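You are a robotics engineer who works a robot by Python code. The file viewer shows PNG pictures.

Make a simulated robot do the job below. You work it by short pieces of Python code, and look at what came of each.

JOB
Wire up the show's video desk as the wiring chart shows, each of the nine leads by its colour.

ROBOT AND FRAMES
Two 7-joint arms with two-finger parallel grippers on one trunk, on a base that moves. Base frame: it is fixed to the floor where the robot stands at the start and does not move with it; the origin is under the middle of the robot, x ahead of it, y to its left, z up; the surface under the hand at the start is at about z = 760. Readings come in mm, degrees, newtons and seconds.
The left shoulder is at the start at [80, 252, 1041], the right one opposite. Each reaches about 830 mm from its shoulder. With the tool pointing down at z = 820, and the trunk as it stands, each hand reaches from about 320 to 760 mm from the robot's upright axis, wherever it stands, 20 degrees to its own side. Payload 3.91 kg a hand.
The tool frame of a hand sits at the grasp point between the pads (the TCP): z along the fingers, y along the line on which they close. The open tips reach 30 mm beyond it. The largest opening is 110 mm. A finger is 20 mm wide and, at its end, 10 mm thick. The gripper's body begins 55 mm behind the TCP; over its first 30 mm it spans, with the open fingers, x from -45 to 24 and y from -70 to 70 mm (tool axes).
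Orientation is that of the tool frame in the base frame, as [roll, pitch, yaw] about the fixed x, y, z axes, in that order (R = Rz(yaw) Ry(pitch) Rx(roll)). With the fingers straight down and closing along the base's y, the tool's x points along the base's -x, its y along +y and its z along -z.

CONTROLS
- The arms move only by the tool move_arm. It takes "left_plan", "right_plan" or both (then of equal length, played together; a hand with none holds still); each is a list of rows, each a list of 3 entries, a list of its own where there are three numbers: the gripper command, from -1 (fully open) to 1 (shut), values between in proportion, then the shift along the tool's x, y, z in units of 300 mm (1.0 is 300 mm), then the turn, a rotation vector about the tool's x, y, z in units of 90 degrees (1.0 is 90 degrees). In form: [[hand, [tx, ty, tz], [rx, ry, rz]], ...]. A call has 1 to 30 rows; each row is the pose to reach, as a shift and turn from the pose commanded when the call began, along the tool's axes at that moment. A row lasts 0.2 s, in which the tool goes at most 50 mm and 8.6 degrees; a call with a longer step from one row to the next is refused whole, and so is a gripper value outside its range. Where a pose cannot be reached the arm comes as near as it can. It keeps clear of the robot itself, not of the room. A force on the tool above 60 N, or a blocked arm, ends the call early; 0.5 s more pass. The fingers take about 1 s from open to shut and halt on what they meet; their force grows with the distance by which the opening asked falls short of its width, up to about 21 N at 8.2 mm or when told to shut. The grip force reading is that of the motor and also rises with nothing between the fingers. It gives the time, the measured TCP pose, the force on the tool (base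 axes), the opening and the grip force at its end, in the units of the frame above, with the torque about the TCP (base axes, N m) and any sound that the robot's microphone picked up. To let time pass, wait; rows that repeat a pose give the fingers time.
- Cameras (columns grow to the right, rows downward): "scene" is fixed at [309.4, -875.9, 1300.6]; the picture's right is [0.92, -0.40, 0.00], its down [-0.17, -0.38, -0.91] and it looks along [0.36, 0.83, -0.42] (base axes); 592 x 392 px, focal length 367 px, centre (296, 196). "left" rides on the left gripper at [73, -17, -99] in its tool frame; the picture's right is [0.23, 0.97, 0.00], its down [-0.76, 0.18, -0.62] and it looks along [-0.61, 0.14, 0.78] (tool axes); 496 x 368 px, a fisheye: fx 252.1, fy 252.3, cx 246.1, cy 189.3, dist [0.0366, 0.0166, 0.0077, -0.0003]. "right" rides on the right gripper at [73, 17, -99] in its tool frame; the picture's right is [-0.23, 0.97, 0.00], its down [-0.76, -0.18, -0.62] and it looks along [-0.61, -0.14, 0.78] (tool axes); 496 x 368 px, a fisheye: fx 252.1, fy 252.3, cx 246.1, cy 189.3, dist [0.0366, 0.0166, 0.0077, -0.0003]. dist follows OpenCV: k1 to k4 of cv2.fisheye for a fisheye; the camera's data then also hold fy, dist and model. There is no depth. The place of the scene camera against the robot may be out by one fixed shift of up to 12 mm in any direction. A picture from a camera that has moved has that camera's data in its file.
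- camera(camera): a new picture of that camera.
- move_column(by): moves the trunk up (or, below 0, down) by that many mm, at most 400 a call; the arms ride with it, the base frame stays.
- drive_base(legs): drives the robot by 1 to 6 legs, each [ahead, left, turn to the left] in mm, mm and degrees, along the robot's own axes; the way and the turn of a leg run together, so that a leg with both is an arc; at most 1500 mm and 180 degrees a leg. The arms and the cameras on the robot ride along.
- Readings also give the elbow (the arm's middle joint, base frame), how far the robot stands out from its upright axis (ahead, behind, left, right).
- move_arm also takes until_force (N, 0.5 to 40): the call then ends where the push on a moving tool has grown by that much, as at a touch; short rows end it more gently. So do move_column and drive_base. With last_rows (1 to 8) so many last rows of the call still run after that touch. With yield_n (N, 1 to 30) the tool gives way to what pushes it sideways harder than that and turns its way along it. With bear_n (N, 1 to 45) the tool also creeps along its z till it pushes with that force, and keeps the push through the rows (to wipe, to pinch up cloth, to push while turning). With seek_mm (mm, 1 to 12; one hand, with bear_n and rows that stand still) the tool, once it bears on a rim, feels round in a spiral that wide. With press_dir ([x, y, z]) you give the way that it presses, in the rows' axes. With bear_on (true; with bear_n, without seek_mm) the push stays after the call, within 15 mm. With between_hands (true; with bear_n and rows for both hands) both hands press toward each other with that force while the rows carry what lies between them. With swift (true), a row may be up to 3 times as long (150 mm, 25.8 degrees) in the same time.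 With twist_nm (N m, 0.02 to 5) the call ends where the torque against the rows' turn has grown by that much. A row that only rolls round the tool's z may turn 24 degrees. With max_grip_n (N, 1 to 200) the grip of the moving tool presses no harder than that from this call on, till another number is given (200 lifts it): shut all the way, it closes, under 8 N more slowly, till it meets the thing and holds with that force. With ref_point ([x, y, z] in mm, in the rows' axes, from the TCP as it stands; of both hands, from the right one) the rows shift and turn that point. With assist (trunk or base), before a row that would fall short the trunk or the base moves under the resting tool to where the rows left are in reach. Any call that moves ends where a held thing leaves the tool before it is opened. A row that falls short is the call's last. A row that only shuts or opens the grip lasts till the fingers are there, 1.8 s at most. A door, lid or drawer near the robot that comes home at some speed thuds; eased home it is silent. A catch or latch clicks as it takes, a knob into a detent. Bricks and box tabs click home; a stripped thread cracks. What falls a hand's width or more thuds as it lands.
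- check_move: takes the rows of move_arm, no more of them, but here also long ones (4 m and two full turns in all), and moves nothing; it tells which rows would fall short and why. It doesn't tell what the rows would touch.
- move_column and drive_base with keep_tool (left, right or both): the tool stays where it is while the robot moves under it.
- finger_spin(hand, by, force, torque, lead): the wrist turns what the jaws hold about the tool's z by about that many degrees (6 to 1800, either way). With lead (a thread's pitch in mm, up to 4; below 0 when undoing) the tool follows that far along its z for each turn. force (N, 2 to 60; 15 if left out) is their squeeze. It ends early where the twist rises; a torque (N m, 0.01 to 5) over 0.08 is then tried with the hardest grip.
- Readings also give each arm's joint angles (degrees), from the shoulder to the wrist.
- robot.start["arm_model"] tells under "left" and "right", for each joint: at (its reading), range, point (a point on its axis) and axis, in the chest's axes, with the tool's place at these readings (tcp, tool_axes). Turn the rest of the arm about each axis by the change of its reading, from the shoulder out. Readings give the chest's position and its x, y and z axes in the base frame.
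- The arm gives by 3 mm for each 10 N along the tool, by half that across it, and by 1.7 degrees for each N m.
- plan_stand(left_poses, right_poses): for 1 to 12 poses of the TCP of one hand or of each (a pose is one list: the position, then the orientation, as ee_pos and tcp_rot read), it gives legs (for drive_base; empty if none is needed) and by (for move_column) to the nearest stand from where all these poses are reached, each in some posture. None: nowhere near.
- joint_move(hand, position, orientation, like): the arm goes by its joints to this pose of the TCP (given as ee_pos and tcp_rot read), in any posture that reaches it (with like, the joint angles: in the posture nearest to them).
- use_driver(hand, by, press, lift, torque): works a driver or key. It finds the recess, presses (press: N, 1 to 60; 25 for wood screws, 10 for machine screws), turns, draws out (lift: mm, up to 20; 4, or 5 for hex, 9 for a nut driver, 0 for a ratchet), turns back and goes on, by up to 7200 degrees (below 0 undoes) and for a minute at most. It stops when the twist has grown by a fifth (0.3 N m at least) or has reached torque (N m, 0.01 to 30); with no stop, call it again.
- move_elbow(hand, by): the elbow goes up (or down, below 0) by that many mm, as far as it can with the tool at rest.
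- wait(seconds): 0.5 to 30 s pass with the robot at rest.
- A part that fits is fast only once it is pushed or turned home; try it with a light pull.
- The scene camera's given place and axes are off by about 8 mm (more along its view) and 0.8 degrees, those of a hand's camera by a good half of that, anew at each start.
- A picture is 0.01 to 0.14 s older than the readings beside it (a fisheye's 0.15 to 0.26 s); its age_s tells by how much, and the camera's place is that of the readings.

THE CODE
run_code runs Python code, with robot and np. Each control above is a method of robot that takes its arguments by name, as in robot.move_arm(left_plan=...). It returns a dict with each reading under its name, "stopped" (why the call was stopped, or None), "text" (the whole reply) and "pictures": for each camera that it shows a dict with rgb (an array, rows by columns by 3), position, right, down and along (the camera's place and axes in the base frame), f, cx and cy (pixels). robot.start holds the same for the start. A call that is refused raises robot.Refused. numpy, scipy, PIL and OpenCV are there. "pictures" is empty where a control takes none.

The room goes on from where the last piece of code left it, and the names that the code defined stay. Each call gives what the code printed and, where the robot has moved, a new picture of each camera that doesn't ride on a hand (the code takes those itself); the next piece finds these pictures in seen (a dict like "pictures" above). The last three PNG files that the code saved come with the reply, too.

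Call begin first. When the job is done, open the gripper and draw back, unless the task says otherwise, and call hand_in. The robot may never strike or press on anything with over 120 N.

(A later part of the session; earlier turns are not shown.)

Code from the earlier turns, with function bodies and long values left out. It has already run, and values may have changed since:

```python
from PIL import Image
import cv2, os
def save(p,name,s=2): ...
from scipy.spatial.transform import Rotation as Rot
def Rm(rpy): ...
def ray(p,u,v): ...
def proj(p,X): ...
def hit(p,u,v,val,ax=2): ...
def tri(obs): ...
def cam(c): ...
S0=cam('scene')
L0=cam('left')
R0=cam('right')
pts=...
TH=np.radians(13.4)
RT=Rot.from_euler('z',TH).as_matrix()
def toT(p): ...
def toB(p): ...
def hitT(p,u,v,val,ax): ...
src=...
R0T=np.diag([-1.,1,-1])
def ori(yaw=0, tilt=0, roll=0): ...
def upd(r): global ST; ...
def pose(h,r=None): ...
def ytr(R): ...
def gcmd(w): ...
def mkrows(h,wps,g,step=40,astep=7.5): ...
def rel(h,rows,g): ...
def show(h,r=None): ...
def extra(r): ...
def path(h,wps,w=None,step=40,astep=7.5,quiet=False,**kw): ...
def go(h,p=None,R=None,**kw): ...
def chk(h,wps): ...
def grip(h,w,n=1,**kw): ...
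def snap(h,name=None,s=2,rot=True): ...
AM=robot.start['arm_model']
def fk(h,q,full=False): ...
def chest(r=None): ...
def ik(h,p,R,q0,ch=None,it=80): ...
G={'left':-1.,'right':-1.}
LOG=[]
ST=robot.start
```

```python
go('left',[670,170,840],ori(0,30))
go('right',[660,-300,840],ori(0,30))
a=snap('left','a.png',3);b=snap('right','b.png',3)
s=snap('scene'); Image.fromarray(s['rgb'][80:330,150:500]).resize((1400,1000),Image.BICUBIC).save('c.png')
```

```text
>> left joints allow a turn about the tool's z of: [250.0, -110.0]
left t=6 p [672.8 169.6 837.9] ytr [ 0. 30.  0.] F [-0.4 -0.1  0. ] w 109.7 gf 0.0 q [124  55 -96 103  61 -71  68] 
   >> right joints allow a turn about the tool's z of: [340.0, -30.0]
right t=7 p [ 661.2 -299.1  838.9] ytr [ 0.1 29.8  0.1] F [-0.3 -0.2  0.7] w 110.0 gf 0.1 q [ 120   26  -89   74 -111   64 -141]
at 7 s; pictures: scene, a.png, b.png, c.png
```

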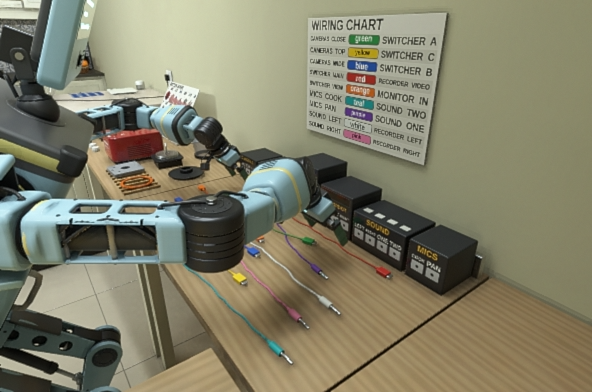

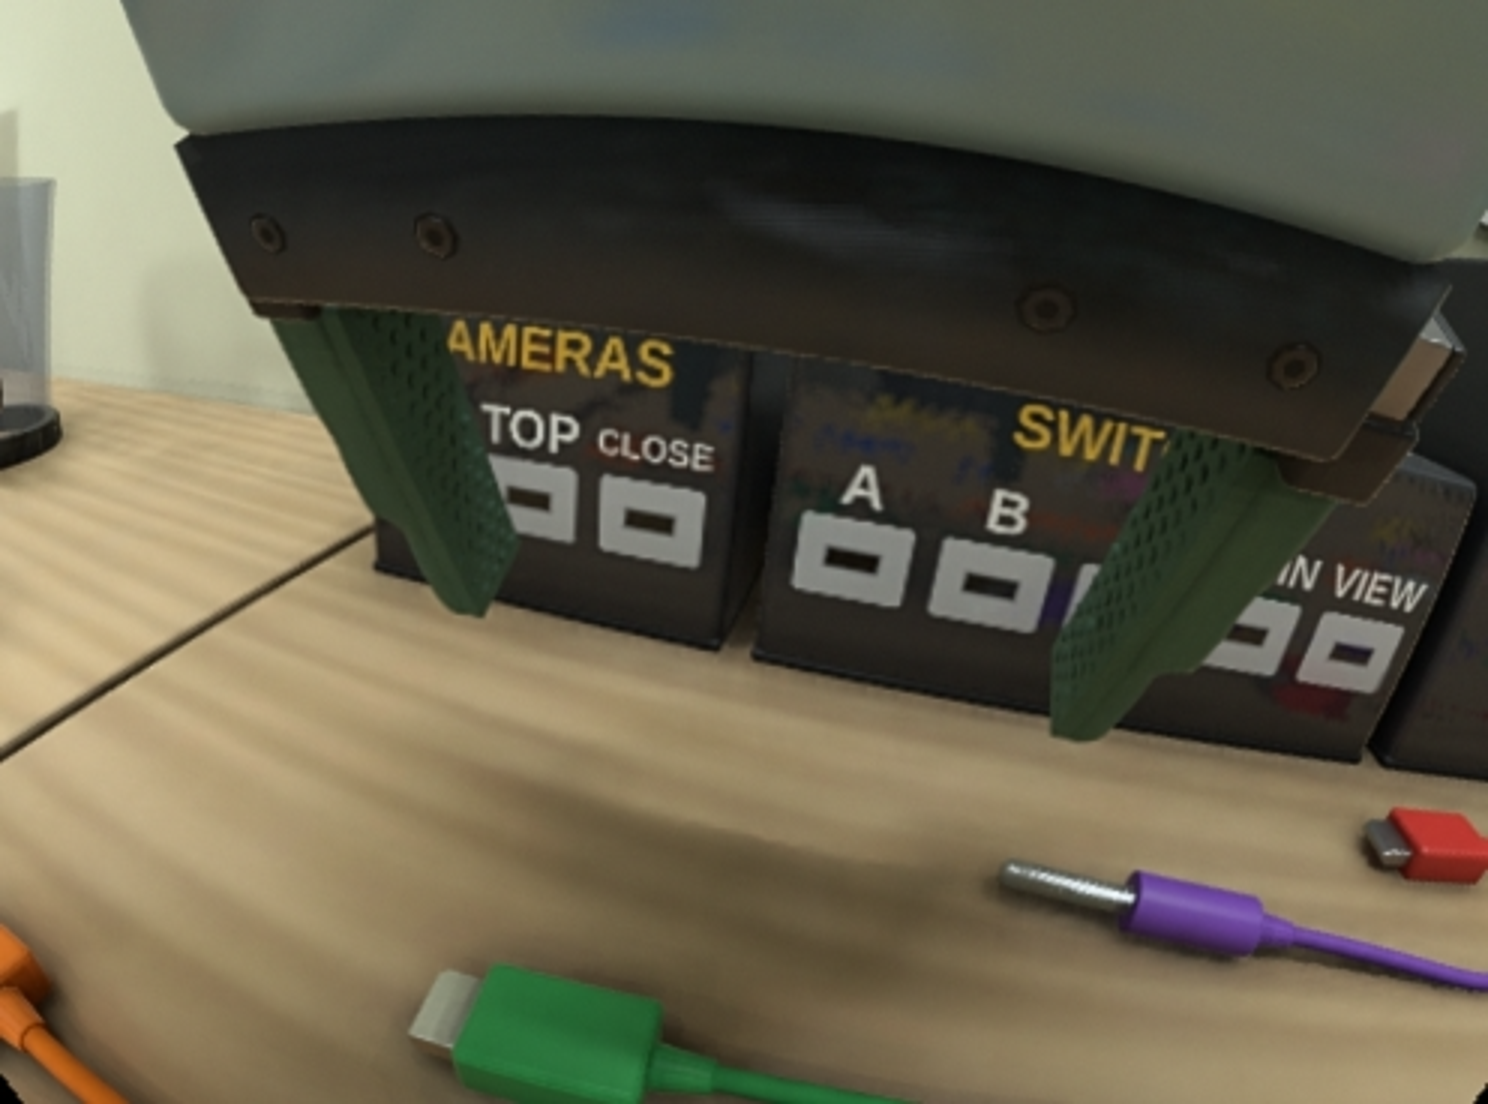

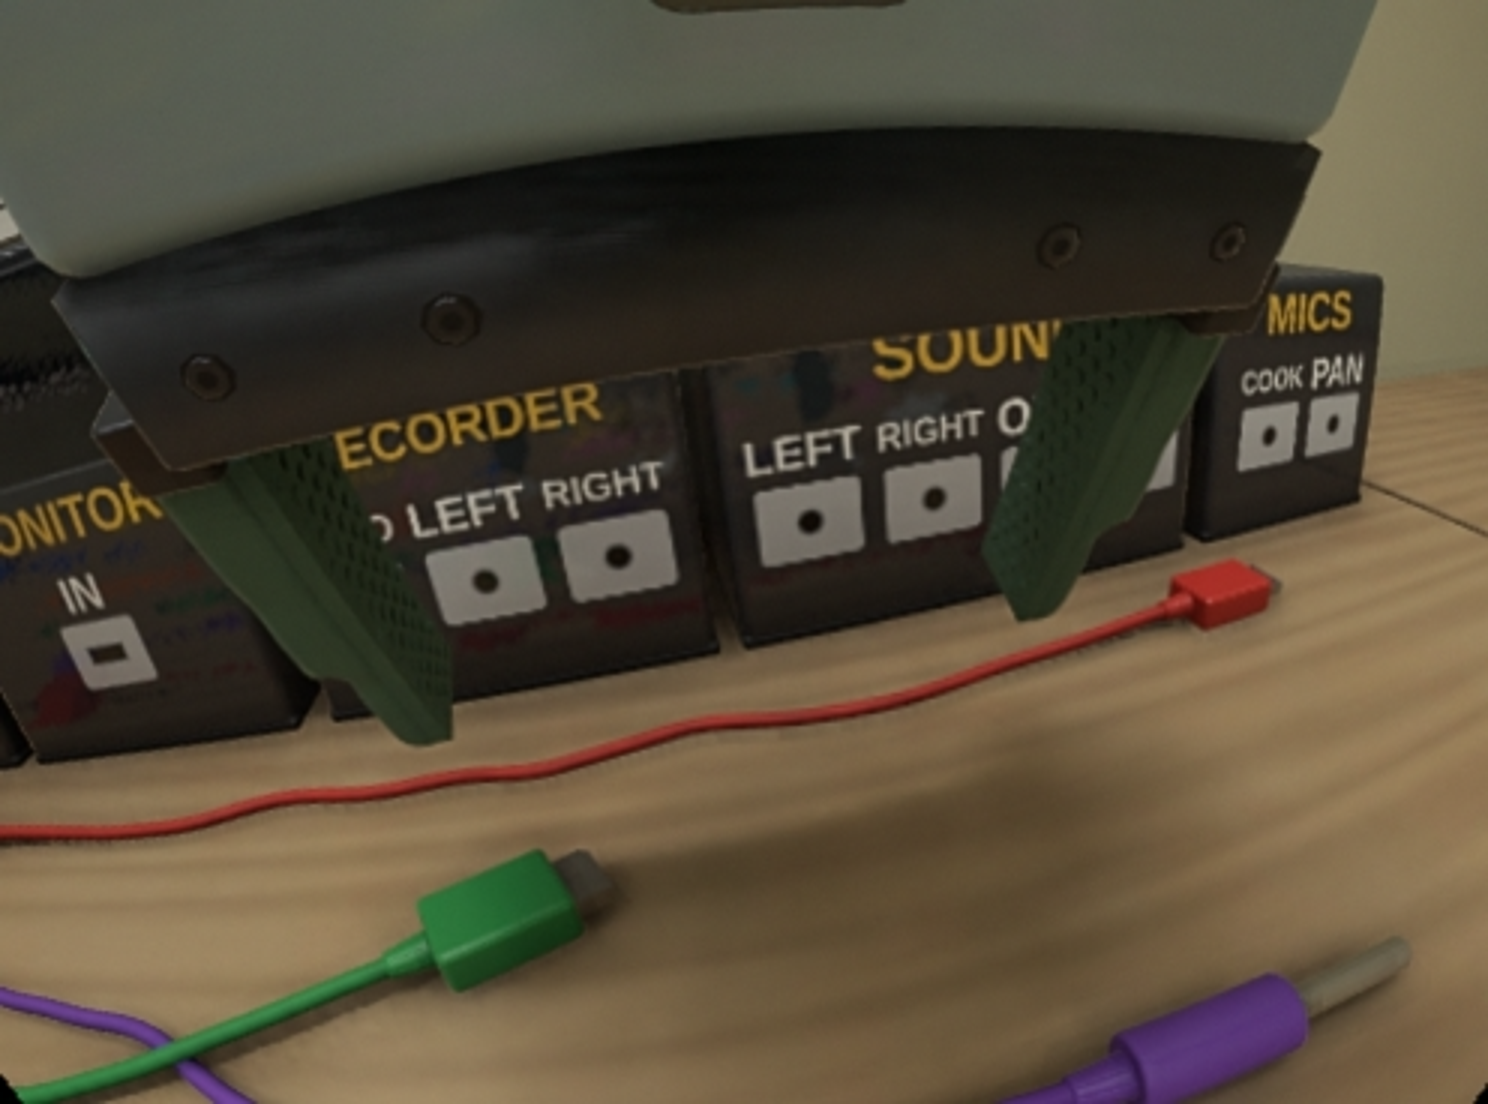

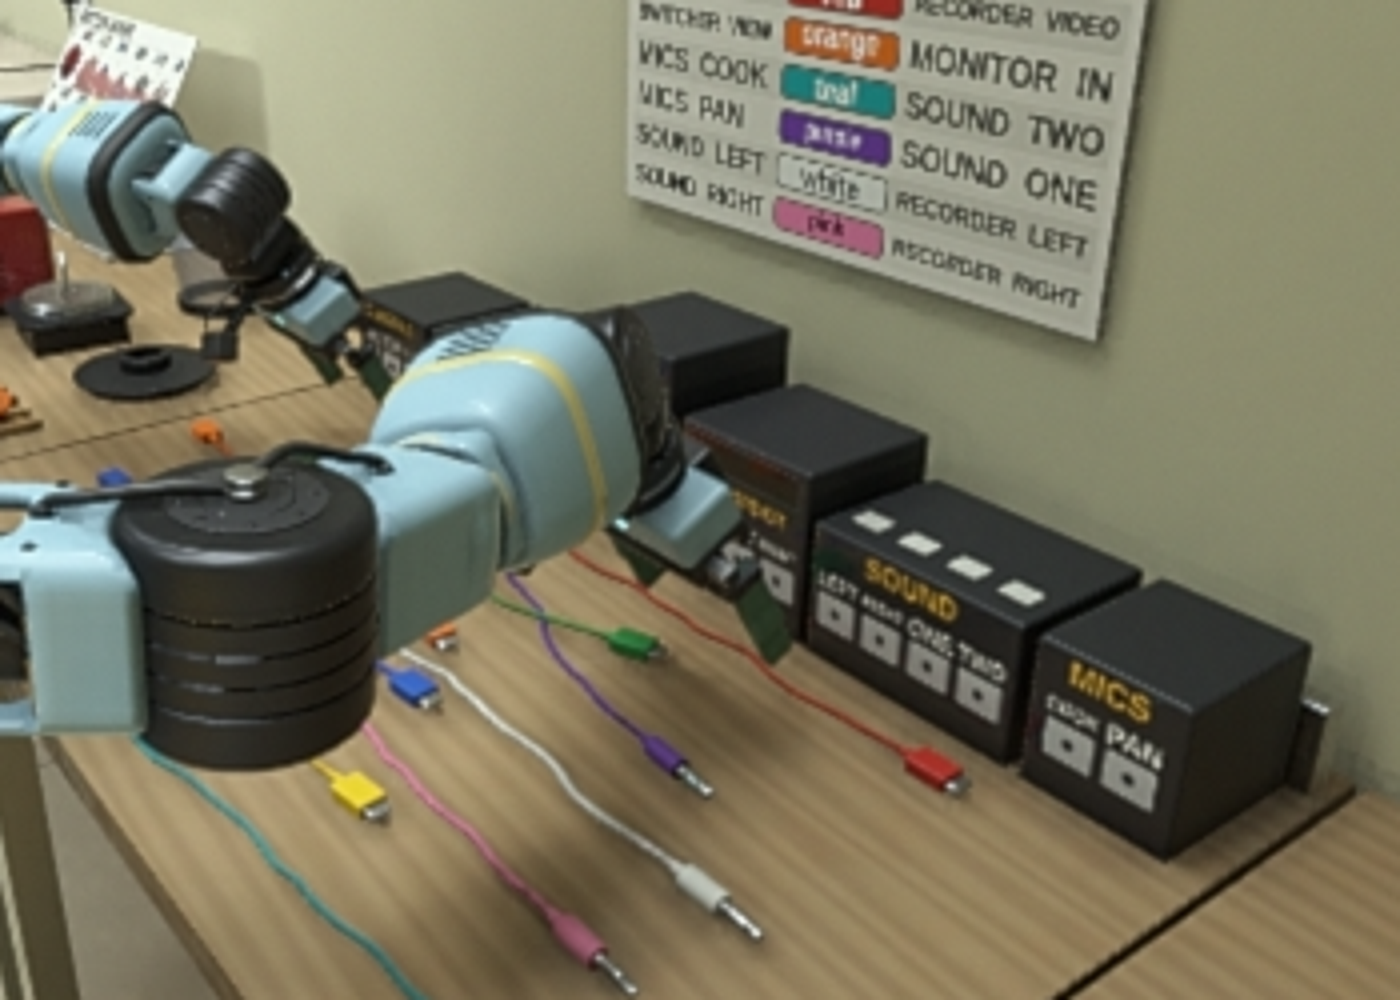

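```python
def shot(h,p,R,name=None):
    go(h,p,R,quiet=True); upd(robot.wait(seconds=0.5)); show(h); return snap(h,name)
CAL={'left':[],'right':[]}
for p,o in [([660,230,850],(0,30,0)),([660,260,860],(30,25,0)),([650,120,860],(-25,25,0)),([640,130,880],(0,10,0)),([640,100,860],(0,42,0)),([650,80,860],(0,25,20)),([650,160,860],(0,25,-20)),([690,50,840],(0,30,0)),([620,0,880],(-30,25,0)),([560,150,900],(20,20,10))]:
    CAL['left'].append(shot('left',p,ori(*o)))
go('left',[500,250,960],ori(0,15))
for p,o in [([660,-300,850],(0,30,0)),([650,-240,860],(25,25,0)),([640,-380,870],(-20,25,0)),([620,-300,880],(0,12,0)),([650,-400,860],(0,42,0)),([640,-330,860],(0,25,20)),([640,-280,860],(0,25,-20)),([680,-180,840],(0,30,0)),([640,-50,860],(35,25,0)),([660,0,850],(10,30,0)),([560,-300,900],(20,20,10))]:
    CAL['right'].append(shot('right',p,ori(*o)))
def montage(ps,name,nc=3,rot=True):
    ims=[p['rgb'][::-1,::-1] if rot else p['rgb'] for p in ps]
    while len(ims)%nc: ims.append(np.zeros_like(ims[0]))
    Image.fromarray(np.vstack([np.hstack(ims[i:i+nc]) for i in range(0,len(ims),nc)])).save(name)
montage(CAL['left'],'a.png');montage(CAL['right'],'b.png')
```

```text
>> left joints allow a turn about the tool's z of: [240.0, -110.0]
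left t=9 p [658.9 230.7 851.9] ytr [ 0.  29.9  0. ] F [-0.1 -0.2 -0.1] w 109.7 gf 0.0 q [124  65 -94 108  63 -71  61] 
   >> left joints allow a turn about the tool's z of: [260.0, -90.0]
left t=11 p [657.8 260.3 858.7] ytr [29.6 24.9 -0.3] F [ 0.8  0.1 -0.2] w 109.7 gf 0.1 q [126  61 -94 102  66 -85  85] 
   >> left joints allow a turn about the tool's z of: [210.0, -130.0]
left t=14 p [652.8 119.8 861.3] ytr [-24.7  24.9  -0.2] F [-1.3  0.2  0.7] w 109.7 gf 0.1 q [126  52 -93 102  75 -69  42] 
   >> left joints allow a turn about the tool's z of: [230.0, -110.0]
left t=16 p [639.1 129.4 880. ] ytr [-0.  10.   0.3] F [ 0.3 -0.6  0.1] w 109.7 gf 0.1 q [129  46 -92  94  85 -86  61] 
   >> left joints allow a turn about the tool's z of: [280.0, -170.0]
left t=18 p [641.2 100.6 861.4] ytr [ 0.2 42.  -0.1] F [ 0.2  0.1 -0.5] w 109.7 gf 0.0 q [125  49 -98 114  46 -78  87] 
   >> left joints allow a turn about the tool's z of: [250.0, -120.0]
left t=19 p [649.4  80.3 858.5] ytr [-0.  25.3 20. ] F [0.1 0.9 0.8] w 109.7 gf 0.1 q [ 129   32 -100   94   64  -94   71] 
   >> left joints allow a turn about the tool's z of: [240.0, -110.0]
left t=22 p [649.5 161.  861.2] ytr [ -0.1  25.  -20.1] F [0.3 0.2 0.3] w 109.7 gf 0.0 q [120  63 -88 106  76 -60  65] 
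   >> left joints allow a turn about the tool's z of: [250.0, -170.0]
left t=23 p [689.7  49.  838.8] ytr [-0.  29.8  0.3] F [-0.2  0.4  0.8] w 109.7 gf 0.1 q [124  35 -95  91  61 -75  74] 
   >> left joints allow a turn about the tool's z of: [220.0, -150.0]
left t=25 p [620.5   1.7 880.3] ytr [-29.5  25.3  -0.3] F [-0.8 -0.  -0.6] w 109.7 gf 0.1 q [126  37 -91 101  73 -73  50] 
   >> left joints allow a turn about the tool's z of: [270.0, -80.0]
left t=27 p [559.8 149.6 900.8] ytr [19.7 19.9 10.4] F [ 0.  -0.3 -0.8] w 109.7 gf 0.1 q [ 134   48  -96  115   79 -102   95] 
   >> left joints allow a turn about the tool's z of: [230.0, -100.0]
left t=29 p [499.5 247.8 960.1] ytr [-0.3 15.3 -0.2] F [-0.6  0.5  0.2] w 109.7 gf 0.0 q [140  77 -87 129  91 -96  65] 
   >> right joints allow a turn about the tool's z of: [340.0, -30.0]
right t=30 p [ 658.9 -300.3  852.1] ytr [ 0.  29.9  0.1] F [0.7 0.2 0. ] w 110.0 gf 0.1 q [ 122   26  -91   74 -110   64 -140] 
   >> right joints allow a turn about the tool's z of: [340.0, 0.0]
right t=31 p [ 650.2 -239.9  860. ] ytr [24.9 25.1  0. ] F [ 0.1 -0.  -0.3] w 110.0 gf 0.0 q [ 122   21  -88   71  -97   66 -168] 
   >> right joints allow a turn about the tool's z of: [330.0, -40.0]
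right t=34 p [ 640.8 -380.3  870.6] ytr [-19.9  25.3   0.3] F [-0.8 -1.5 -0.3] w 110.0 gf 0.1 q [ 125   31  -91   73 -108   73 -128] 
   >> right joints allow a turn about the tool's z of: [320.0, -20.0]
right t=35 p [ 618.6 -298.   878.4] ytr [-0.2 11.9 -0.1] F [-0.  -0.5 -0.5] w 110.0 gf 0.0 q [ 126   23  -89   69  -96   83 -147] 
   >> right joints allow a turn about the tool's z of: [360.0, -30.0]
right t=37 p [ 651.  -402.   860.4] ytr [-0.  42.1  0.1] F [-0.7  0.1  0.3] w 110.0 gf 0.0 q [ 118   41  -89   82 -117   51 -144] 
   >> right joints allow a turn about the tool's z of: [320.0, -10.0]
right t=39 p [ 639.9 -330.7  859. ] ytr [-0.  24.8 19.7] F [ 0.3  0.4 -0.1] w 110.0 gf 0.0 q [ 117   33  -82   71  -89   62 -154] 
   >> right joints allow a turn about the tool's z of: [330.0, -40.0]
right t=42 p [ 638.9 -278.6  860.5] ytr [  0.3  25.2 -19.6] F [ 0.  -0.4 -0.4] w 110.0 gf 0.2 q [ 130   18 -102   76 -114   77 -135] 
   >> right joints allow a turn about the tool's z of: [330.0, -40.0]
right t=44 p [ 681.7 -180.   841.7] ytr [-0.3 29.7 -0.3] F [ 0.2 -0.4  0. ] w 110.0 gf 0.1 q [ 123    9  -94   64 -111   65 -132] 
   >> right joints allow a turn about the tool's z of: [350.0, 0.0]
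right t=46 p [637.3 -47.9 858.8] ytr [35.  25.1  0.2] F [-0.1  0.8 -0.5] w 110.0 gf 0.1 q [ 123    0  -89   63  -98   66 -164] 
   >> right joints allow a turn about the tool's z of: [300.0, -40.0]
right t=48 p [660.4  -4.3 848.8] ytr [10.4 30.2  0.1] F [ 0.8  0.3 -0.8] w 110.0 gf 0.1 q [ 123  -12  -94   54 -110   64 -133] 
   >> right joints allow a turn about the tool's z of: [330.0, -10.0]
right t=50 p [ 559.  -298.3  902.6] ytr [19.8 20.   9.8] F [0.  0.2 0.3] w 110.0 gf 0.0 q [ 124   39  -84   90  -87   75 -161]
at 50 s; pictures: scene, a.png, b.png
```

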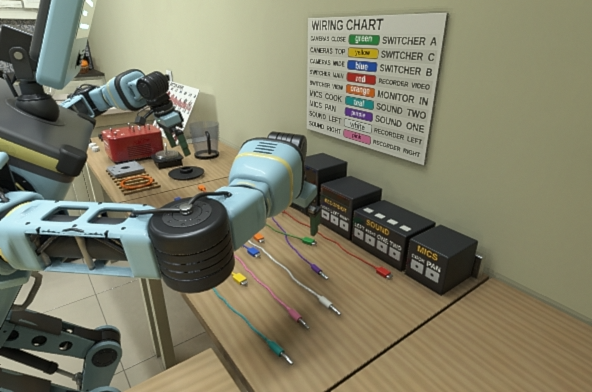

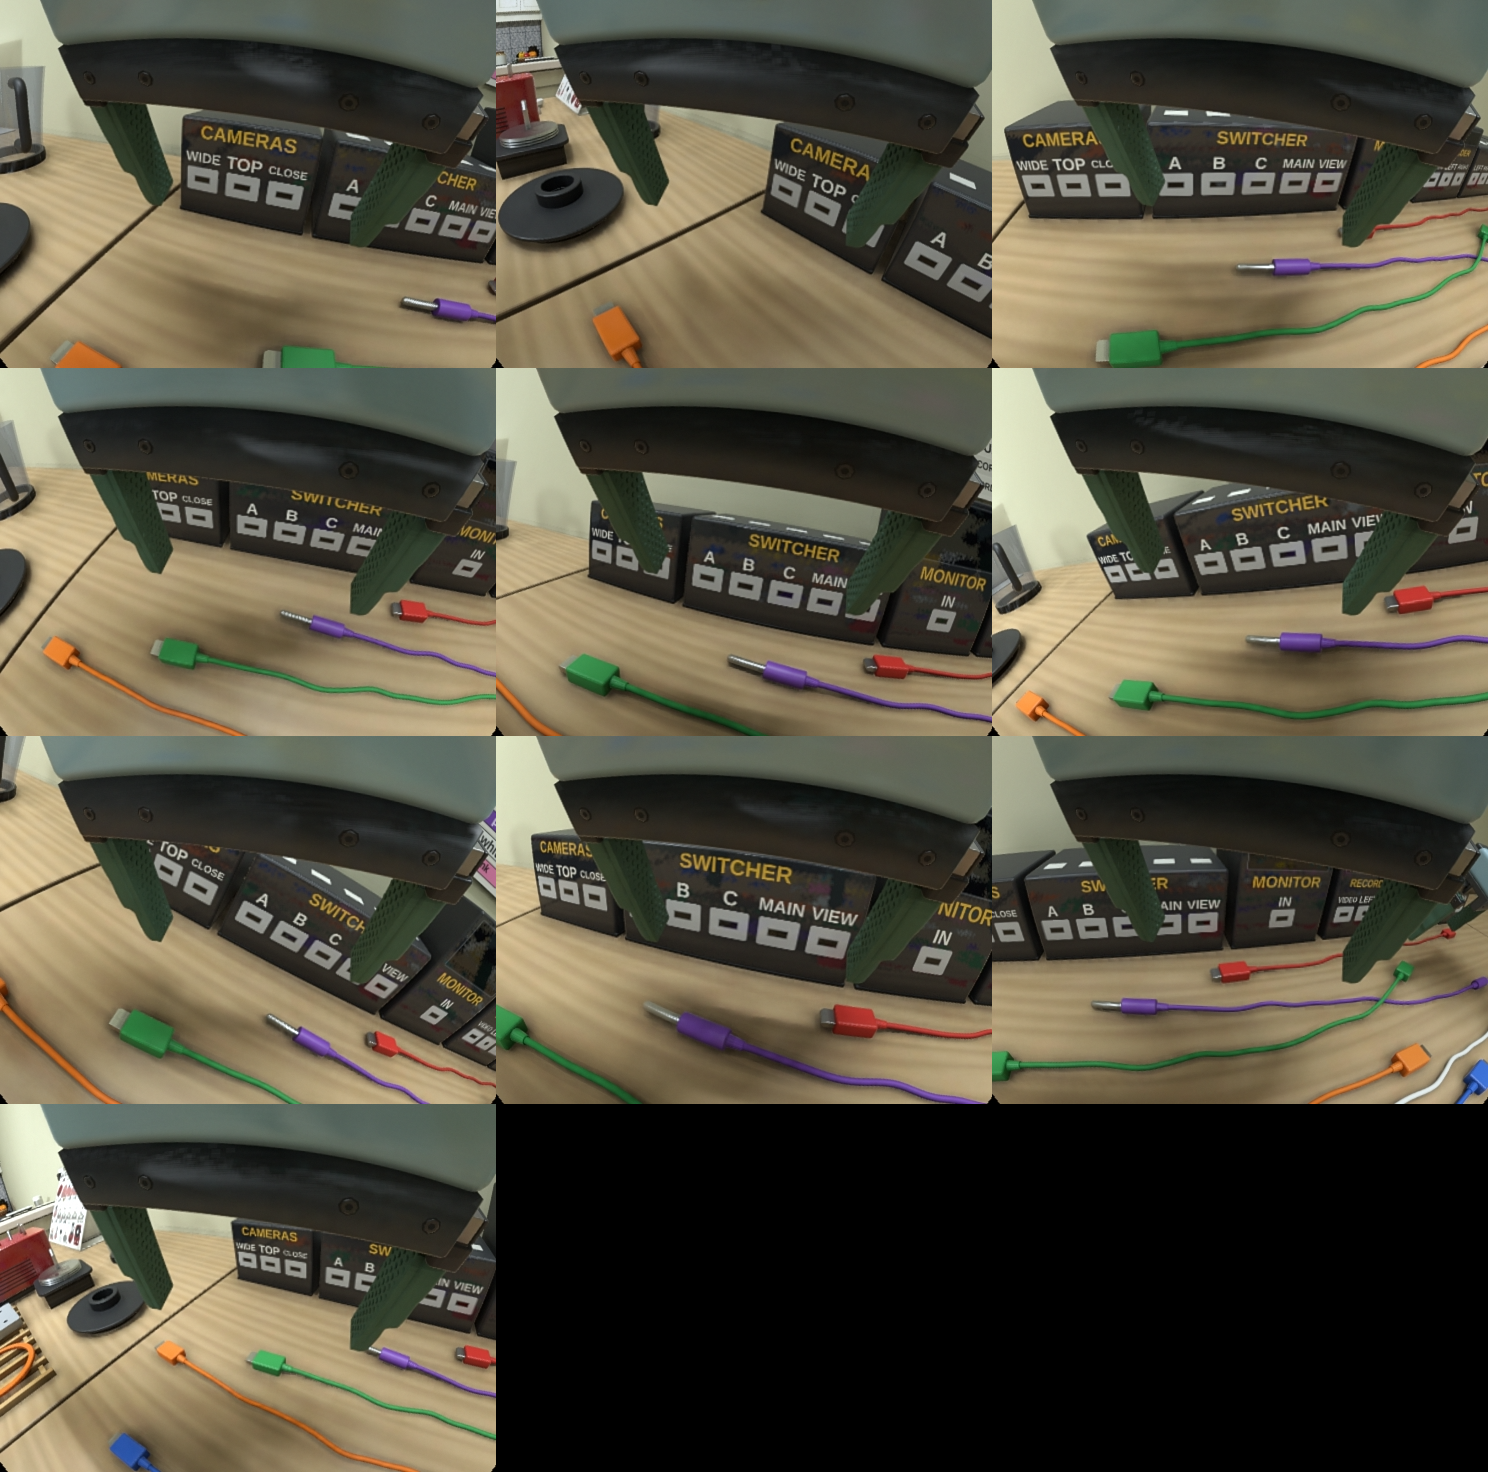

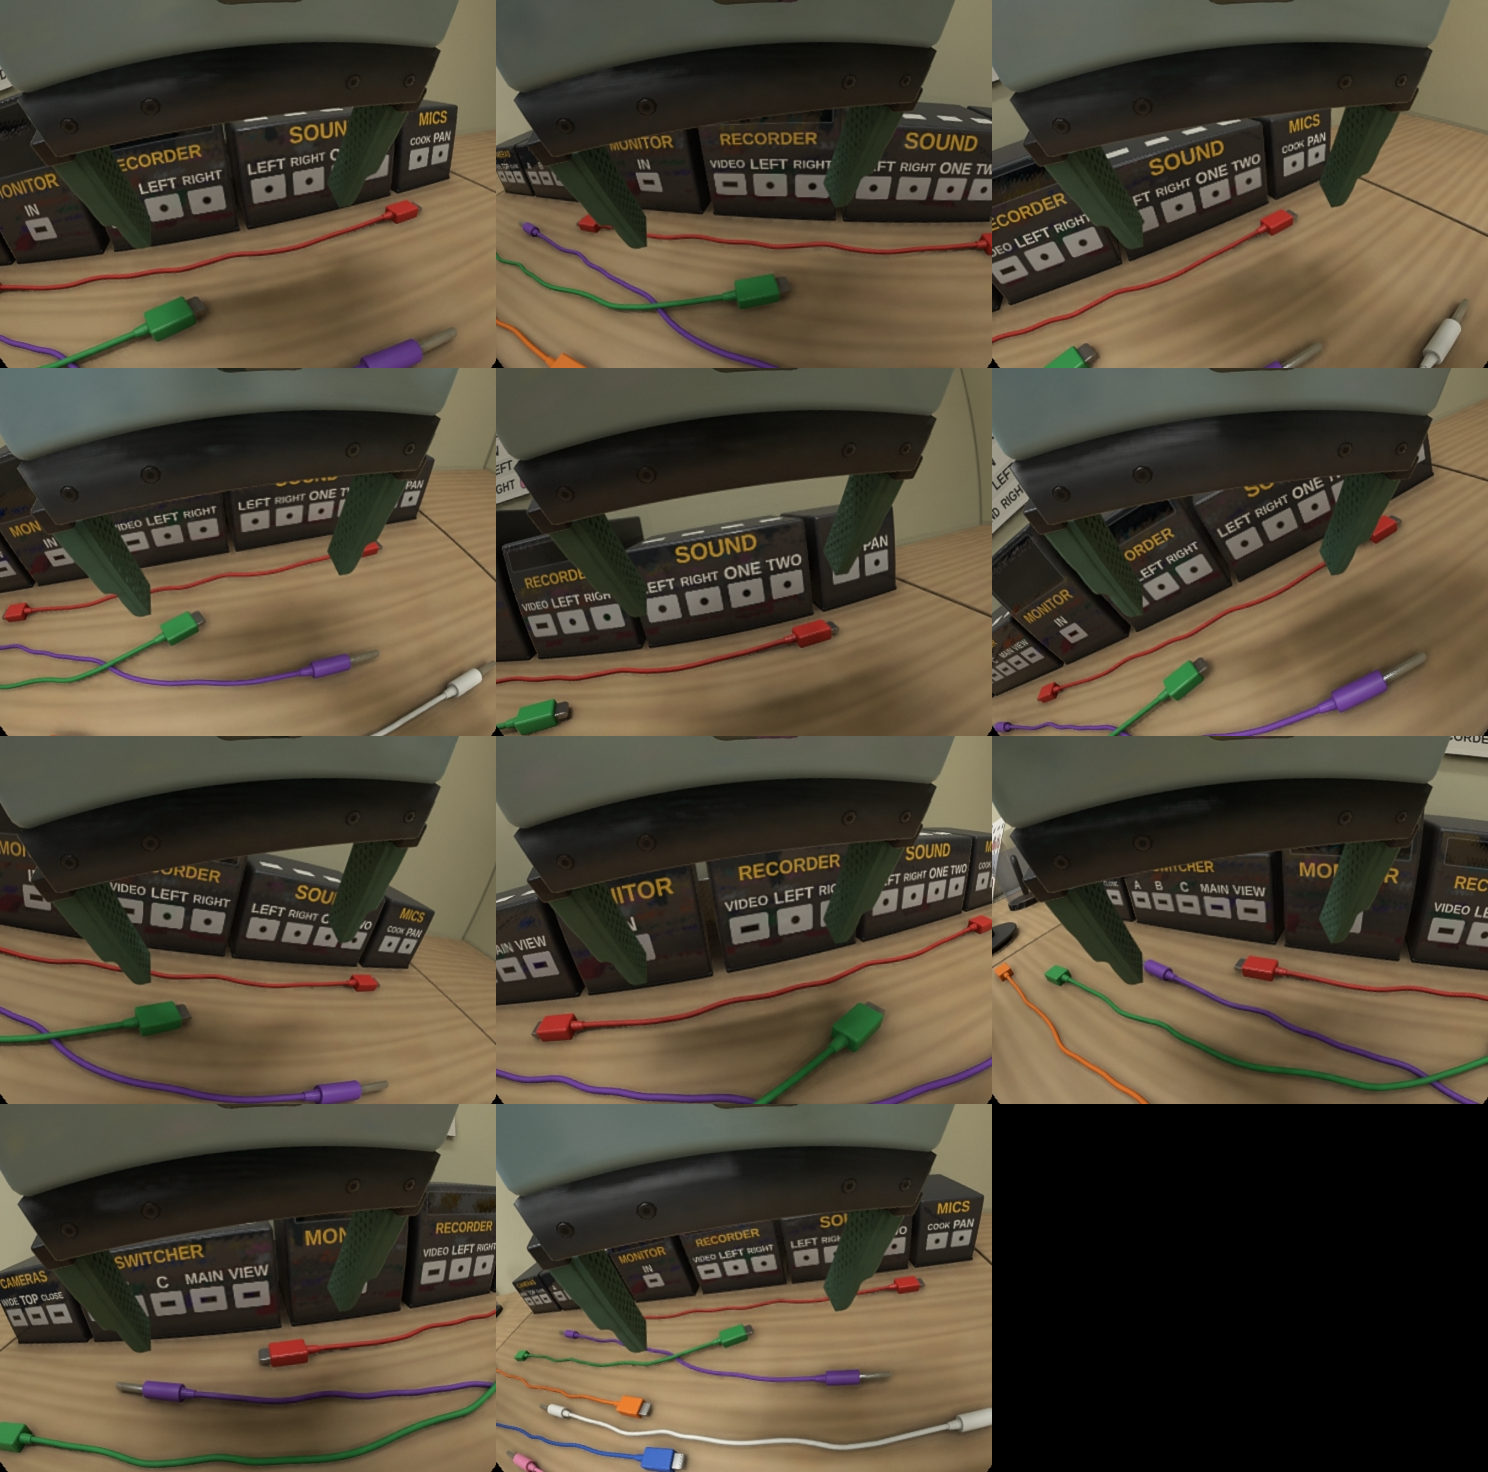

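```python
from scipy import ndimage as ndi
from scipy.optimize import least_squares
CORR={'left':np.zeros(6),'right':np.zeros(6),'scene':np.zeros(6)}
def TC(p,corr=None):
    # camera in the table frame with the mount correction
    c=CORR[p['hand']] if corr is None else corr
    R=RT.T@np.array([p['right'],p['down'],p['along']]).T
    U,_,Vt=np.linalg.svd(R);R=U@Vt
    pos=toT(p['position'])+R@c[:3]; R=R@Rot.from_rotvec(np.radians(c[3:6])).as_matrix()
    q=dict(p); q.update(position=pos,right=R[:,0],down=R[:,1],along=R[:,2]); return q
def holes(p):
    rgb=p['rgb'].astype(float); S=4
    big=cv2.resize(rgb,None,fx=S,fy=S,interpolation=cv2.INTER_CUBIC); g=big.mean(2); sat=(big.max(2)-big.min(2))/np.maximum(big.max(2),1)
    out=[]
    m=(g>85)&(sat<0.25)
    lab,n=ndi.label(m)
    for i,sl in enumerate(ndi.find_objects(lab)):
        mm=lab[sl]==i+1
        if mm.sum()<120*S*S or mm.sum()>4000*S*S: continue
        f=ndi.binary_fill_holes(mm); hl,k=ndi.label(f&~mm)
        if k<1: continue
        sz=ndi.sum(hl>0,hl,range(1,k+1)); j=np.argmax(sz)+1; hm=hl==j
        if hm.sum()<8*S*S: continue
        fr=hm.sum()/f.sum()
        if not 0.02<fr<0.25: continue
        gg=g[sl]; lv=np.median(gg[mm]); d=ndi.binary_dilation(hm,iterations=4)
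        lo=np.percentile(gg[hm],20); w=np.clip(((lv+lo)/2+ (lv-lo)*0.25-gg)/((lv-lo)*0.5),0,1)*d
        cy,cx=ndi.center_of_mass(w); py,px=ndi.center_of_mass(f)
        if np.hypot(cy-py,cx-px)>1.6*S: continue
        out.append(((cx+sl[1].start+.5)/S-.5,(cy+sl[0].start+.5)/S-.5,(px+sl[1].start+.5)/S-.5,(py+sl[0].start+.5)/S-.5,f.sum()/S/S))
    return out
for h in CAL:
    for p in CAL[h]:
        p['holes']=holes(p); q=TC(p)
        print(h,p['id'],sorted([tuple(np.round(hit(q,o[0],o[1],752,0)[1:]).astype(int).tolist()) for o in p['holes']]))
```

```text
left 5 [(-5, 805), (35, 805), (74, 805), (212, 806), (251, 807), (289, 807)]
left 6 [(115, 808), (153, 808), (249, 809), (287, 809)]
left 7 [(-201, 804), (-6, 805), (34, 806), (74, 806), (113, 806), (211, 807), (250, 807), (289, 808)]
left 8 [(-101, 807), (73, 809), (112, 809), (151, 810), (209, 810)]
left 9 [(-113, 969), (-102, 803), (32, 804), (72, 804), (111, 805), (150, 805), (247, 806), (285, 806)]
left 10 [(-104, 802), (30, 803), (70, 804), (109, 804), (148, 804), (281, 806)]
left 11 [(-197, 807), (-100, 807), (-5, 808), (74, 808), (113, 809), (152, 809), (210, 809), (249, 809)]
left 12 [(-102, 804), (-8, 805), (32, 805), (71, 805), (109, 806), (205, 806), (243, 806), (281, 807)]
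left 13 [(-199, 806), (-101, 806), (-6, 807), (113, 808), (152, 808), (210, 808)]
left 14 [(-9, 805), (148, 806), (206, 807), (245, 807), (283, 807)]
right 15 [(-563, 802), (-521, 802), (-373, 803), (-333, 803), (-275, 803), (-235, 803), (-100, 803)]
right 16 [(-414, 802), (-374, 802), (-333, 803), (-235, 803), (-196, 803), (-99, 803)]
right 17 [(-559, 801), (-518, 801), (-452, 802), (-412, 802), (-371, 802), (-274, 803), (-235, 803), (-196, 804)]
right 18 [(-560, 802), (-412, 803), (-372, 803), (-332, 803), (-274, 804), (-235, 804), (-99, 804)]
right 19 [(-559, 801), (-452, 801), (-412, 801), (-371, 801), (-331, 801), (-274, 802), (-235, 802), (-195, 802)]
right 20 [(-413, 803), (-373, 803), (-333, 803), (-275, 803), (-235, 803), (-99, 803), (-6, 803), (33, 803), (71, 804)]
right 21 [(-560, 800), (-518, 800), (-370, 800), (-330, 800), (-272, 801), (-232, 801)]
right 22 [(-524, 804), (-456, 804), (-415, 804), (-374, 804), (-373, 827), (-333, 804), (-234, 805), (-194, 805), (-5, 805), (34, 805)]
right 23 [(-196, 803), (-5, 803), (34, 803), (73, 803), (112, 804), (151, 804), (209, 804)]
right 24 [(-275, 803), (-235, 803), (-194, 803), (-2, 803), (37, 803), (77, 803), (213, 803), (252, 803), (290, 803)]
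right 25 [(-561, 803), (-521, 803), (-334, 804), (-277, 804), (-237, 804), (-198, 805), (-101, 804)]
at 50 s; pictures: none, as the robot has not moved
```

```python
SN=['WIDE','TOP','CLOSE','A','B','C','MAIN','VIEW','IN','VIDEO','RLEFT','RRIGHT','SLEFT','SRIGHT','ONE','TWO','COOK','PAN']
Y0=np.array([287,249,210,151,112,73,34,-5,-101,-196,-235,-275,-333,-373,-413,-453,-521,-561.])
obs=[]
for h in CAL:
    for p in CAL[h]:
        q=TC(p,np.zeros(6))
        for o in p['holes']:
            X=hit(q,o[0],o[1],752,0); j=np.argmin(abs(Y0-X[1]))
            if abs(X[2]-804)<9 and abs(Y0[j]-X[1])<9: obs.append((p,j,np.array(o[:2]),np.array(o[2:4])))
print(len(obs))
ids=sorted({o[0]['id'] for o in obs})
def res(x,use=2,perview=True):
    c={'left':x[:6],'right':x[6:12]}; P=x[12:66].reshape(18,3); V=x[66:].reshape(-1,6); r=[]; cs={}
    for p,j,a,b in obs:
        if p['id'] not in cs: cs[p['id']]=TC(p,c[p['hand']]+(V[ids.index(p['id'])] if perview else 0))
        r.append((proj(cs[p['id']],P[j])-(a if use==2 else b))/0.15)
    return np.r_[np.concatenate(r),x[:12]/np.tile([5,5,5,.7,.7,.7],2),(V/np.array([.15,.15,.15,.05,.05,.05])).ravel()]
x0=np.r_[np.zeros(12),np.c_[np.full(18,752.),Y0,np.full(18,804.)].ravel(),np.zeros(6*len(ids))]
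np.set_printoptions(precision=2)
for use in (2,3):
    s=least_squares(res,x0,args=(use,),loss='soft_l1'); r=res(s.x,use)[:2*len(obs)]*.15
    print('rms',r.std(),'left',s.x[:6],'right',s.x[6:12]); print('view sd',s.x[66:].reshape(-1,6).std(0))
    cov=np.linalg.inv(s.jac.T@s.jac); print('sd',np.sqrt(np.diag(cov))[:18])
    P=s.x[12:66].reshape(18,3)
    for n,q in zip(SN,P): print(n,q,end='; ')
    print()
    if use==2: sol=s.x.copy()
```

```text
146
rms 0.062176252078236766 left [ 4.26 -0.34  4.17  0.23  0.19 -0.16] right [-1.9  -0.59  3.84 -0.12  0.14  0.11]
view sd [0.42 0.21 0.24 0.11 0.06 0.04]
sd [0.34 0.6  0.37 0.11 0.06 0.06 0.34 0.5  0.35 0.08 0.06 0.05 0.66 0.53 0.6  0.59 0.44 0.57]
WIDE [761.62 297.39 799.92]; TOP [761.16 257.23 799.96]; CLOSE [760.51 217.02 800.11]; A [759.73 156.86 800.26]; B [759.31 116.76 800.33]; C [758.96  76.73 800.33]; MAIN [758.59  36.64 800.35]; VIEW [758.05  -3.37 800.43]; IN [757.07 -98.58 800.51]; VIDEO [ 756.7  -196.14  800.68]; RLEFT [ 756.01 -236.19  800.85]; RRIGHT [ 755.53 -276.15  800.93]; SLEFT [ 753.94 -333.56  801.09]; SRIGHT [ 753.46 -373.51  801.16]; ONE [ 752.89 -413.35  801.29]; TWO [ 752.31 -453.11  801.39]; COOK [ 751.29 -517.52  801.63]; PAN [ 750.86 -557.25  801.73]; 
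rms 0.16528796505423632 left [ 4.34  0.49  4.49  0.33  0.22 -0.17] right [-1.82 -0.07  3.93 -0.12  0.11  0.11]
view sd [0.44 0.13 0.24 0.12 0.07 0.06]
sd [0.32 0.64 0.37 0.12 0.06 0.06 0.33 0.51 0.36 0.09 0.06 0.05 0.7  0.57 0.61 0.63 0.47 0.57]
WIDE [762.48 297.45 800.22]; TOP [762.13 257.36 800.28]; CLOSE [761.81 217.35 800.35]; A [761.05 157.04 800.61]; B [760.94 116.98 800.49]; C [760.56  76.89 800.55]; MAIN [760.12  36.84 800.61]; VIEW [759.62  -3.2  800.7 ]; IN [758.55 -98.64 800.71]; VIDEO [ 757.99 -196.35  801.03]; RLEFT [ 757.49 -236.45  801.18]; RRIGHT [ 756.87 -276.47  801.31]; SLEFT [ 755.12 -334.03  801.46]; SRIGHT [ 754.54 -373.67  801.72]; ONE [ 753.88 -413.45  801.89]; TWO [ 753.24 -453.19  802.02]; COOK [ 752.26 -517.81  802.1 ]; PAN [ 751.4  -557.2   802.36];
at 50 s; pictures: none, as the robot has not moved
```

```python
TH=np.radians(12.68); RT=Rot.from_euler('z',TH).as_matrix()
def res2(x):
    c={'left':x[:6],'right':x[6:12]}; P=x[12:66].reshape(18,3); V=x[66:].reshape(-1,6); r=[]; cs={}
    for p,j,a,b in obs:
        if p['id'] not in cs: cs[p['id']]=TC(p,c[p['hand']]+V[ids.index(p['id'])])
        r.append((proj(cs[p['id']],P[j])-a)/0.08)
    return np.r_[np.concatenate(r),x[:12]/np.tile([5,5,5,.7,.7,.7],2),(V/np.array([.5,.5,.5,.15,.15,.15])).ravel()]
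x0=sol.copy(); x0[12:66]=(x0[12:66].reshape(18,3)@Rot.from_euler('z',-.72,degrees=True).as_matrix()).ravel()
s=least_squares(res2,x0,loss='soft_l1'); r=res2(s.x)[:2*len(obs)]*.08
print('rms',r.std(),'left',s.x[:6],'right',s.x[6:12]); V=s.x[66:].reshape(-1,6)
for i,v in zip(ids,V): print(i,v)
SOCK=dict(zip(SN,s.x[12:66].reshape(18,3).copy()))
for n in SN: print(n,SOCK[n],end='; ')
CORR['left']=s.x[:6].copy();CORR['right']=s.x[6:12].copy()
def rect(p,x0,x1,y0,y1,z,res=1.0,q=None):
    q=q or TC(p)
    xs=np.arange(x1,x0,-res); ys=np.arange(y1,y0,-res); XX,YY=np.meshgrid(xs,ys,indexing='ij')
    uv=proj(q,np.stack([XX,YY,np.full_like(XX,z)],-1)).astype(np.float32)
    return cv2.remap(p['rgb'],uv[...,0],uv[...,1],cv2.INTER_CUBIC)
def topview(p,name,x0=250,x1=800,y0=-650,y1=400,z=766,res=0.7,grid=50,q=None):
    im=rect(p,x0,x1,y0,y1,z,res,q).copy(); ov=im.copy()
    for x in range(int(np.ceil(x0/grid)*grid),int(x1),grid):
        v=int(round((x1-x)/res)); cv2.line(ov,(0,v),(im.shape[1],v),(255,255,255),1); cv2.putText(im,str(x),(2,v-2),0,.45,(0,255,255),1,cv2.LINE_AA); cv2.putText(ov,str(x),(2,v-2),0,.45,(0,255,255),1,cv2.LINE_AA)
    for y in range(int(np.ceil(y0/grid)*grid),int(y1),grid):
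        u=int(round((y1-y)/res)); cv2.line(ov,(u,0),(u,im.shape[0]),(255,255,255),1)
        for t in (im,ov): cv2.putText(t,str(y),(u+2,12),0,.45,(0,255,255),1,cv2.LINE_AA)
    im=cv2.addWeighted(im,.75,ov,.25,0)
    if name: Image.fromarray(im).save(name)
    return im
topview(LOG[0],'a.png');topview(LOG[1],'b.png');
```

```text
rms 0.01686121206580548 left [ 4.02  0.19  3.85  0.25  0.2  -0.15] right [-1.82 -0.14  3.47 -0.11  0.16  0.11]
5 [ 0.   -0.05  0.02  0.02 -0.02  0.04]
6 [-0.46 -0.19  0.15 -0.01 -0.06  0.06]
7 [ 0.02 -0.21  0.16  0.06  0.01 -0.1 ]
8 [-0.56 -0.15  0.5   0.03  0.02  0.05]
9 [ 0.19  0.12 -0.27 -0.01 -0.   -0.03]
10 [-0.07  0.15  0.3  -0.03  0.14 -0.08]
11 [ 1.26  0.32 -0.74 -0.01  0.02  0.07]
12 [ 0.25  0.17 -0.51 -0.03 -0.09  0.06]
13 [-0.32 -0.43  0.71  0.19 -0.05 -0.11]
14 [ 0.21  0.21 -0.35 -0.2   0.06 -0.01]
15 [ 0.69 -0.21 -0.04  0.05  0.02  0.03]
16 [-0.45 -0.04 -0.34  0.02  0.01 -0.03]
17 [ 0.23  0.01 -0.51 -0.03  0.01 -0.  ]
18 [-0.11  0.01 -0.28 -0.01 -0.02  0.  ]
19 [-0.03  0.02  0.27 -0.02 -0.01  0.03]
20 [-0.07  0.12  1.14  0.01  0.08  0.02]
21 [-1.78  0.35  0.   -0.17 -0.11  0.06]
22 [ 0.1  -0.93  0.55  0.2  -0.01 -0.05]
23 [ 0.46  0.22 -0.13 -0.06 -0.06 -0.03]
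24 [-0.32  0.24  0.19 -0.08 -0.01 -0.02]
25 [ 0.27 -0.22 -0.18  0.12  0.1   0.  ]
WIDE [757.46 306.55 800.64]; TOP [757.55 266.49 800.67]; CLOSE [757.53 226.35 800.74]; A [757.6  166.24 800.83]; B [757.64 126.17 800.93]; C [757.7   86.14 800.98]; MAIN [757.88  46.05 800.99]; VIEW [757.82   6.03 801.07]; IN [757.92 -89.   801.21]; VIDEO [ 758.84 -186.5   801.37]; RLEFT [ 758.78 -226.51  801.48]; RRIGHT [ 758.83 -266.48  801.54]; SLEFT [ 758.01 -323.91  801.66]; SRIGHT [ 758.04 -363.83  801.73]; ONE [ 758.03 -403.69  801.82]; TWO [ 758.   -443.53  801.89]; COOK [ 757.91 -508.15  802.05]; PAN [ 757.9  -547.81  802.18];
at 50 s; pictures: a.png, b.png
```

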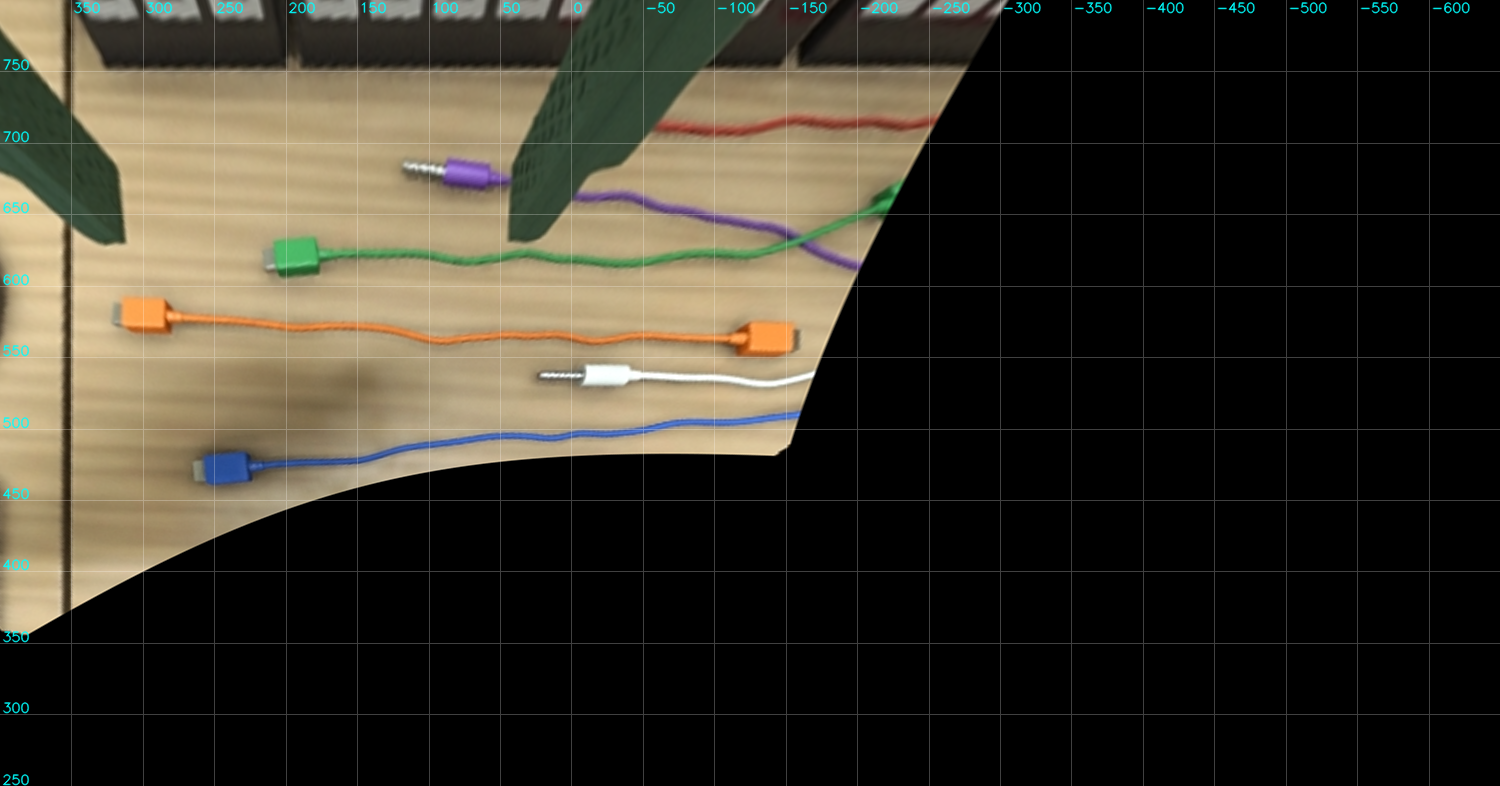

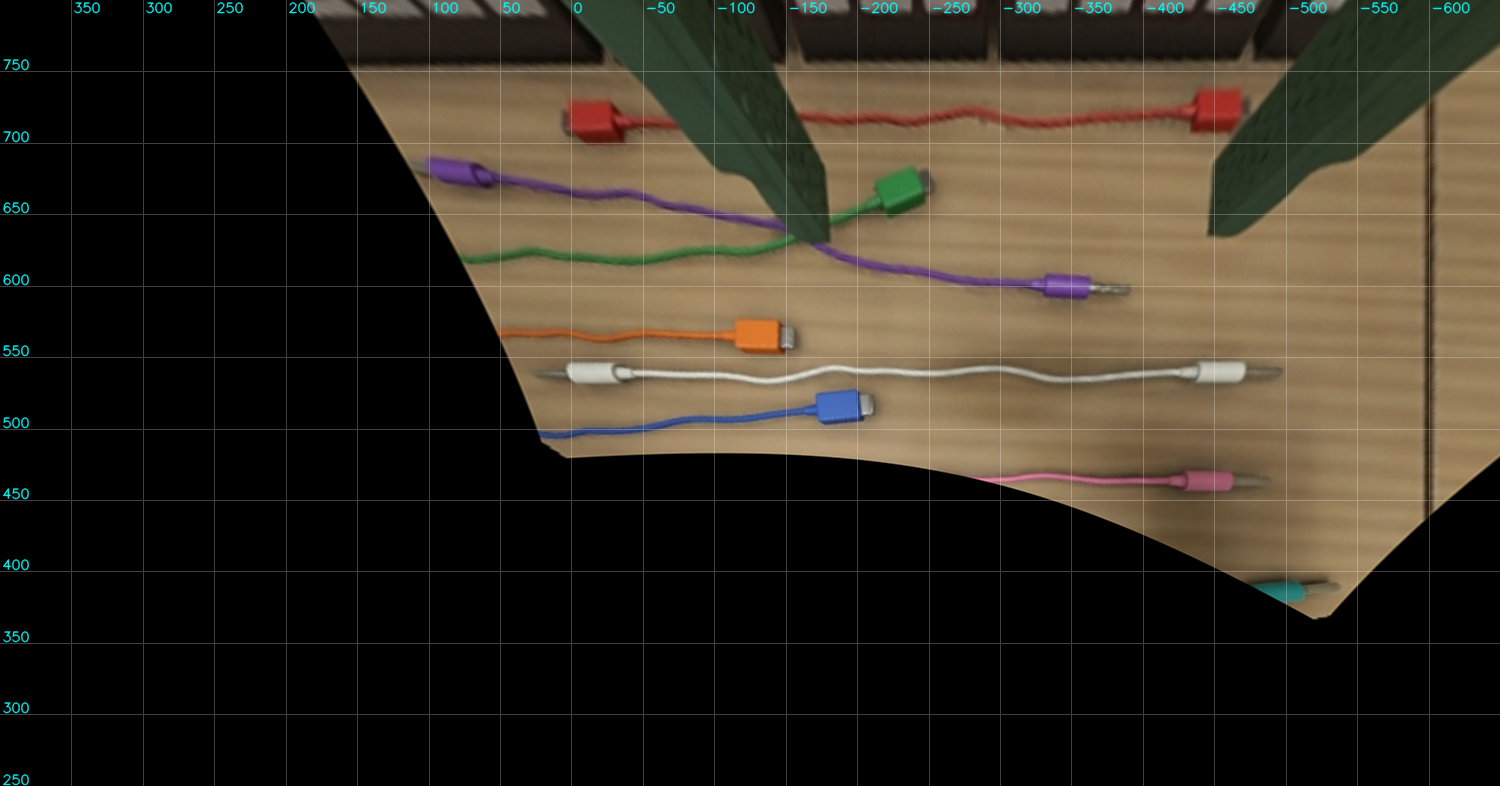

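```python
for i,v in zip(ids,V): LOG[i]['corr']=CORR[LOG[i]['hand']]+v
def Q(p): return TC(p,p.get('corr'))
def vview(p,X,half=35,N=480,q=None,up=(0,0,1)):
    # virtual pinhole view centred on X, upright; half = half width in mm at X
    q=q or Q(p); X=np.asarray(X,float); d=X-q['position']; D=np.linalg.norm(d); a=d/D
    r=np.cross(a,up); r/=np.linalg.norm(r); dn=np.cross(a,r)
    v=dict(position=q['position'],right=r,down=dn,along=a,f=N/2/half*D,cx=(N-1)/2,cy=(N-1)/2)
    uu,vv=np.meshgrid(np.arange(N),np.arange(N)); P=q['position']+a*v['f']+(uu-v['cx'])[...,None]*r+(vv-v['cy'])[...,None]*dn
    uv=proj(q,P).astype(np.float32); v['rgb']=cv2.remap(p['rgb'],uv[...,0],uv[...,1],cv2.INTER_CUBIC); return v
def tile(ims,name,nc=3):
    ims=[i['rgb'] if isinstance(i,dict) else i for i in ims]
    while len(ims)%nc: ims.append(np.zeros_like(ims[0]))
    Image.fromarray(np.vstack([np.hstack(ims[i:i+nc]) for i in range(0,len(ims),nc)])).save(name)
VS=[vview(LOG[7],[621,192,766]),vview(LOG[9],[621,192,766]),vview(LOG[11],[621,192,766]),vview(LOG[22],[667,-230,766]),vview(LOG[16],[667,-230,766]),vview(LOG[19],[667,-230,766])]
tile(VS,'a.png')
VJ=[vview(LOG[12],[680,80,766],45),vview(LOG[10],[680,80,766],45),vview(LOG[24],[680,80,766],45),vview(LOG[20],[600,-355,766],45),vview(LOG[18],[600,-355,766],45),vview(LOG[21],[600,-355,766],45)]
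tile(VJ,'b.png')
def faceview(p,Y,Z=801,half=30,res=.125,X=758,q=None):
    q=q or Q(p); ys=np.arange(Y+half,Y-half,-res)-res/2; zs=np.arange(Z+half,Z-half,-res)-res/2; ZZ,YY=np.meshgrid(zs,ys,indexing='ij')
    uv=proj(q,np.stack([np.full_like(YY,X),YY,ZZ],-1)).astype(np.float32); return cv2.remap(p['rgb'],uv[...,0],uv[...,1],cv2.INTER_CUBIC)
tile([faceview(LOG[12],46),faceview(LOG[22],-186.5),faceview(LOG[22],-226.5)],'c.png')
```

```text
at 50 s; pictures: a.png, b.png, c.png
```

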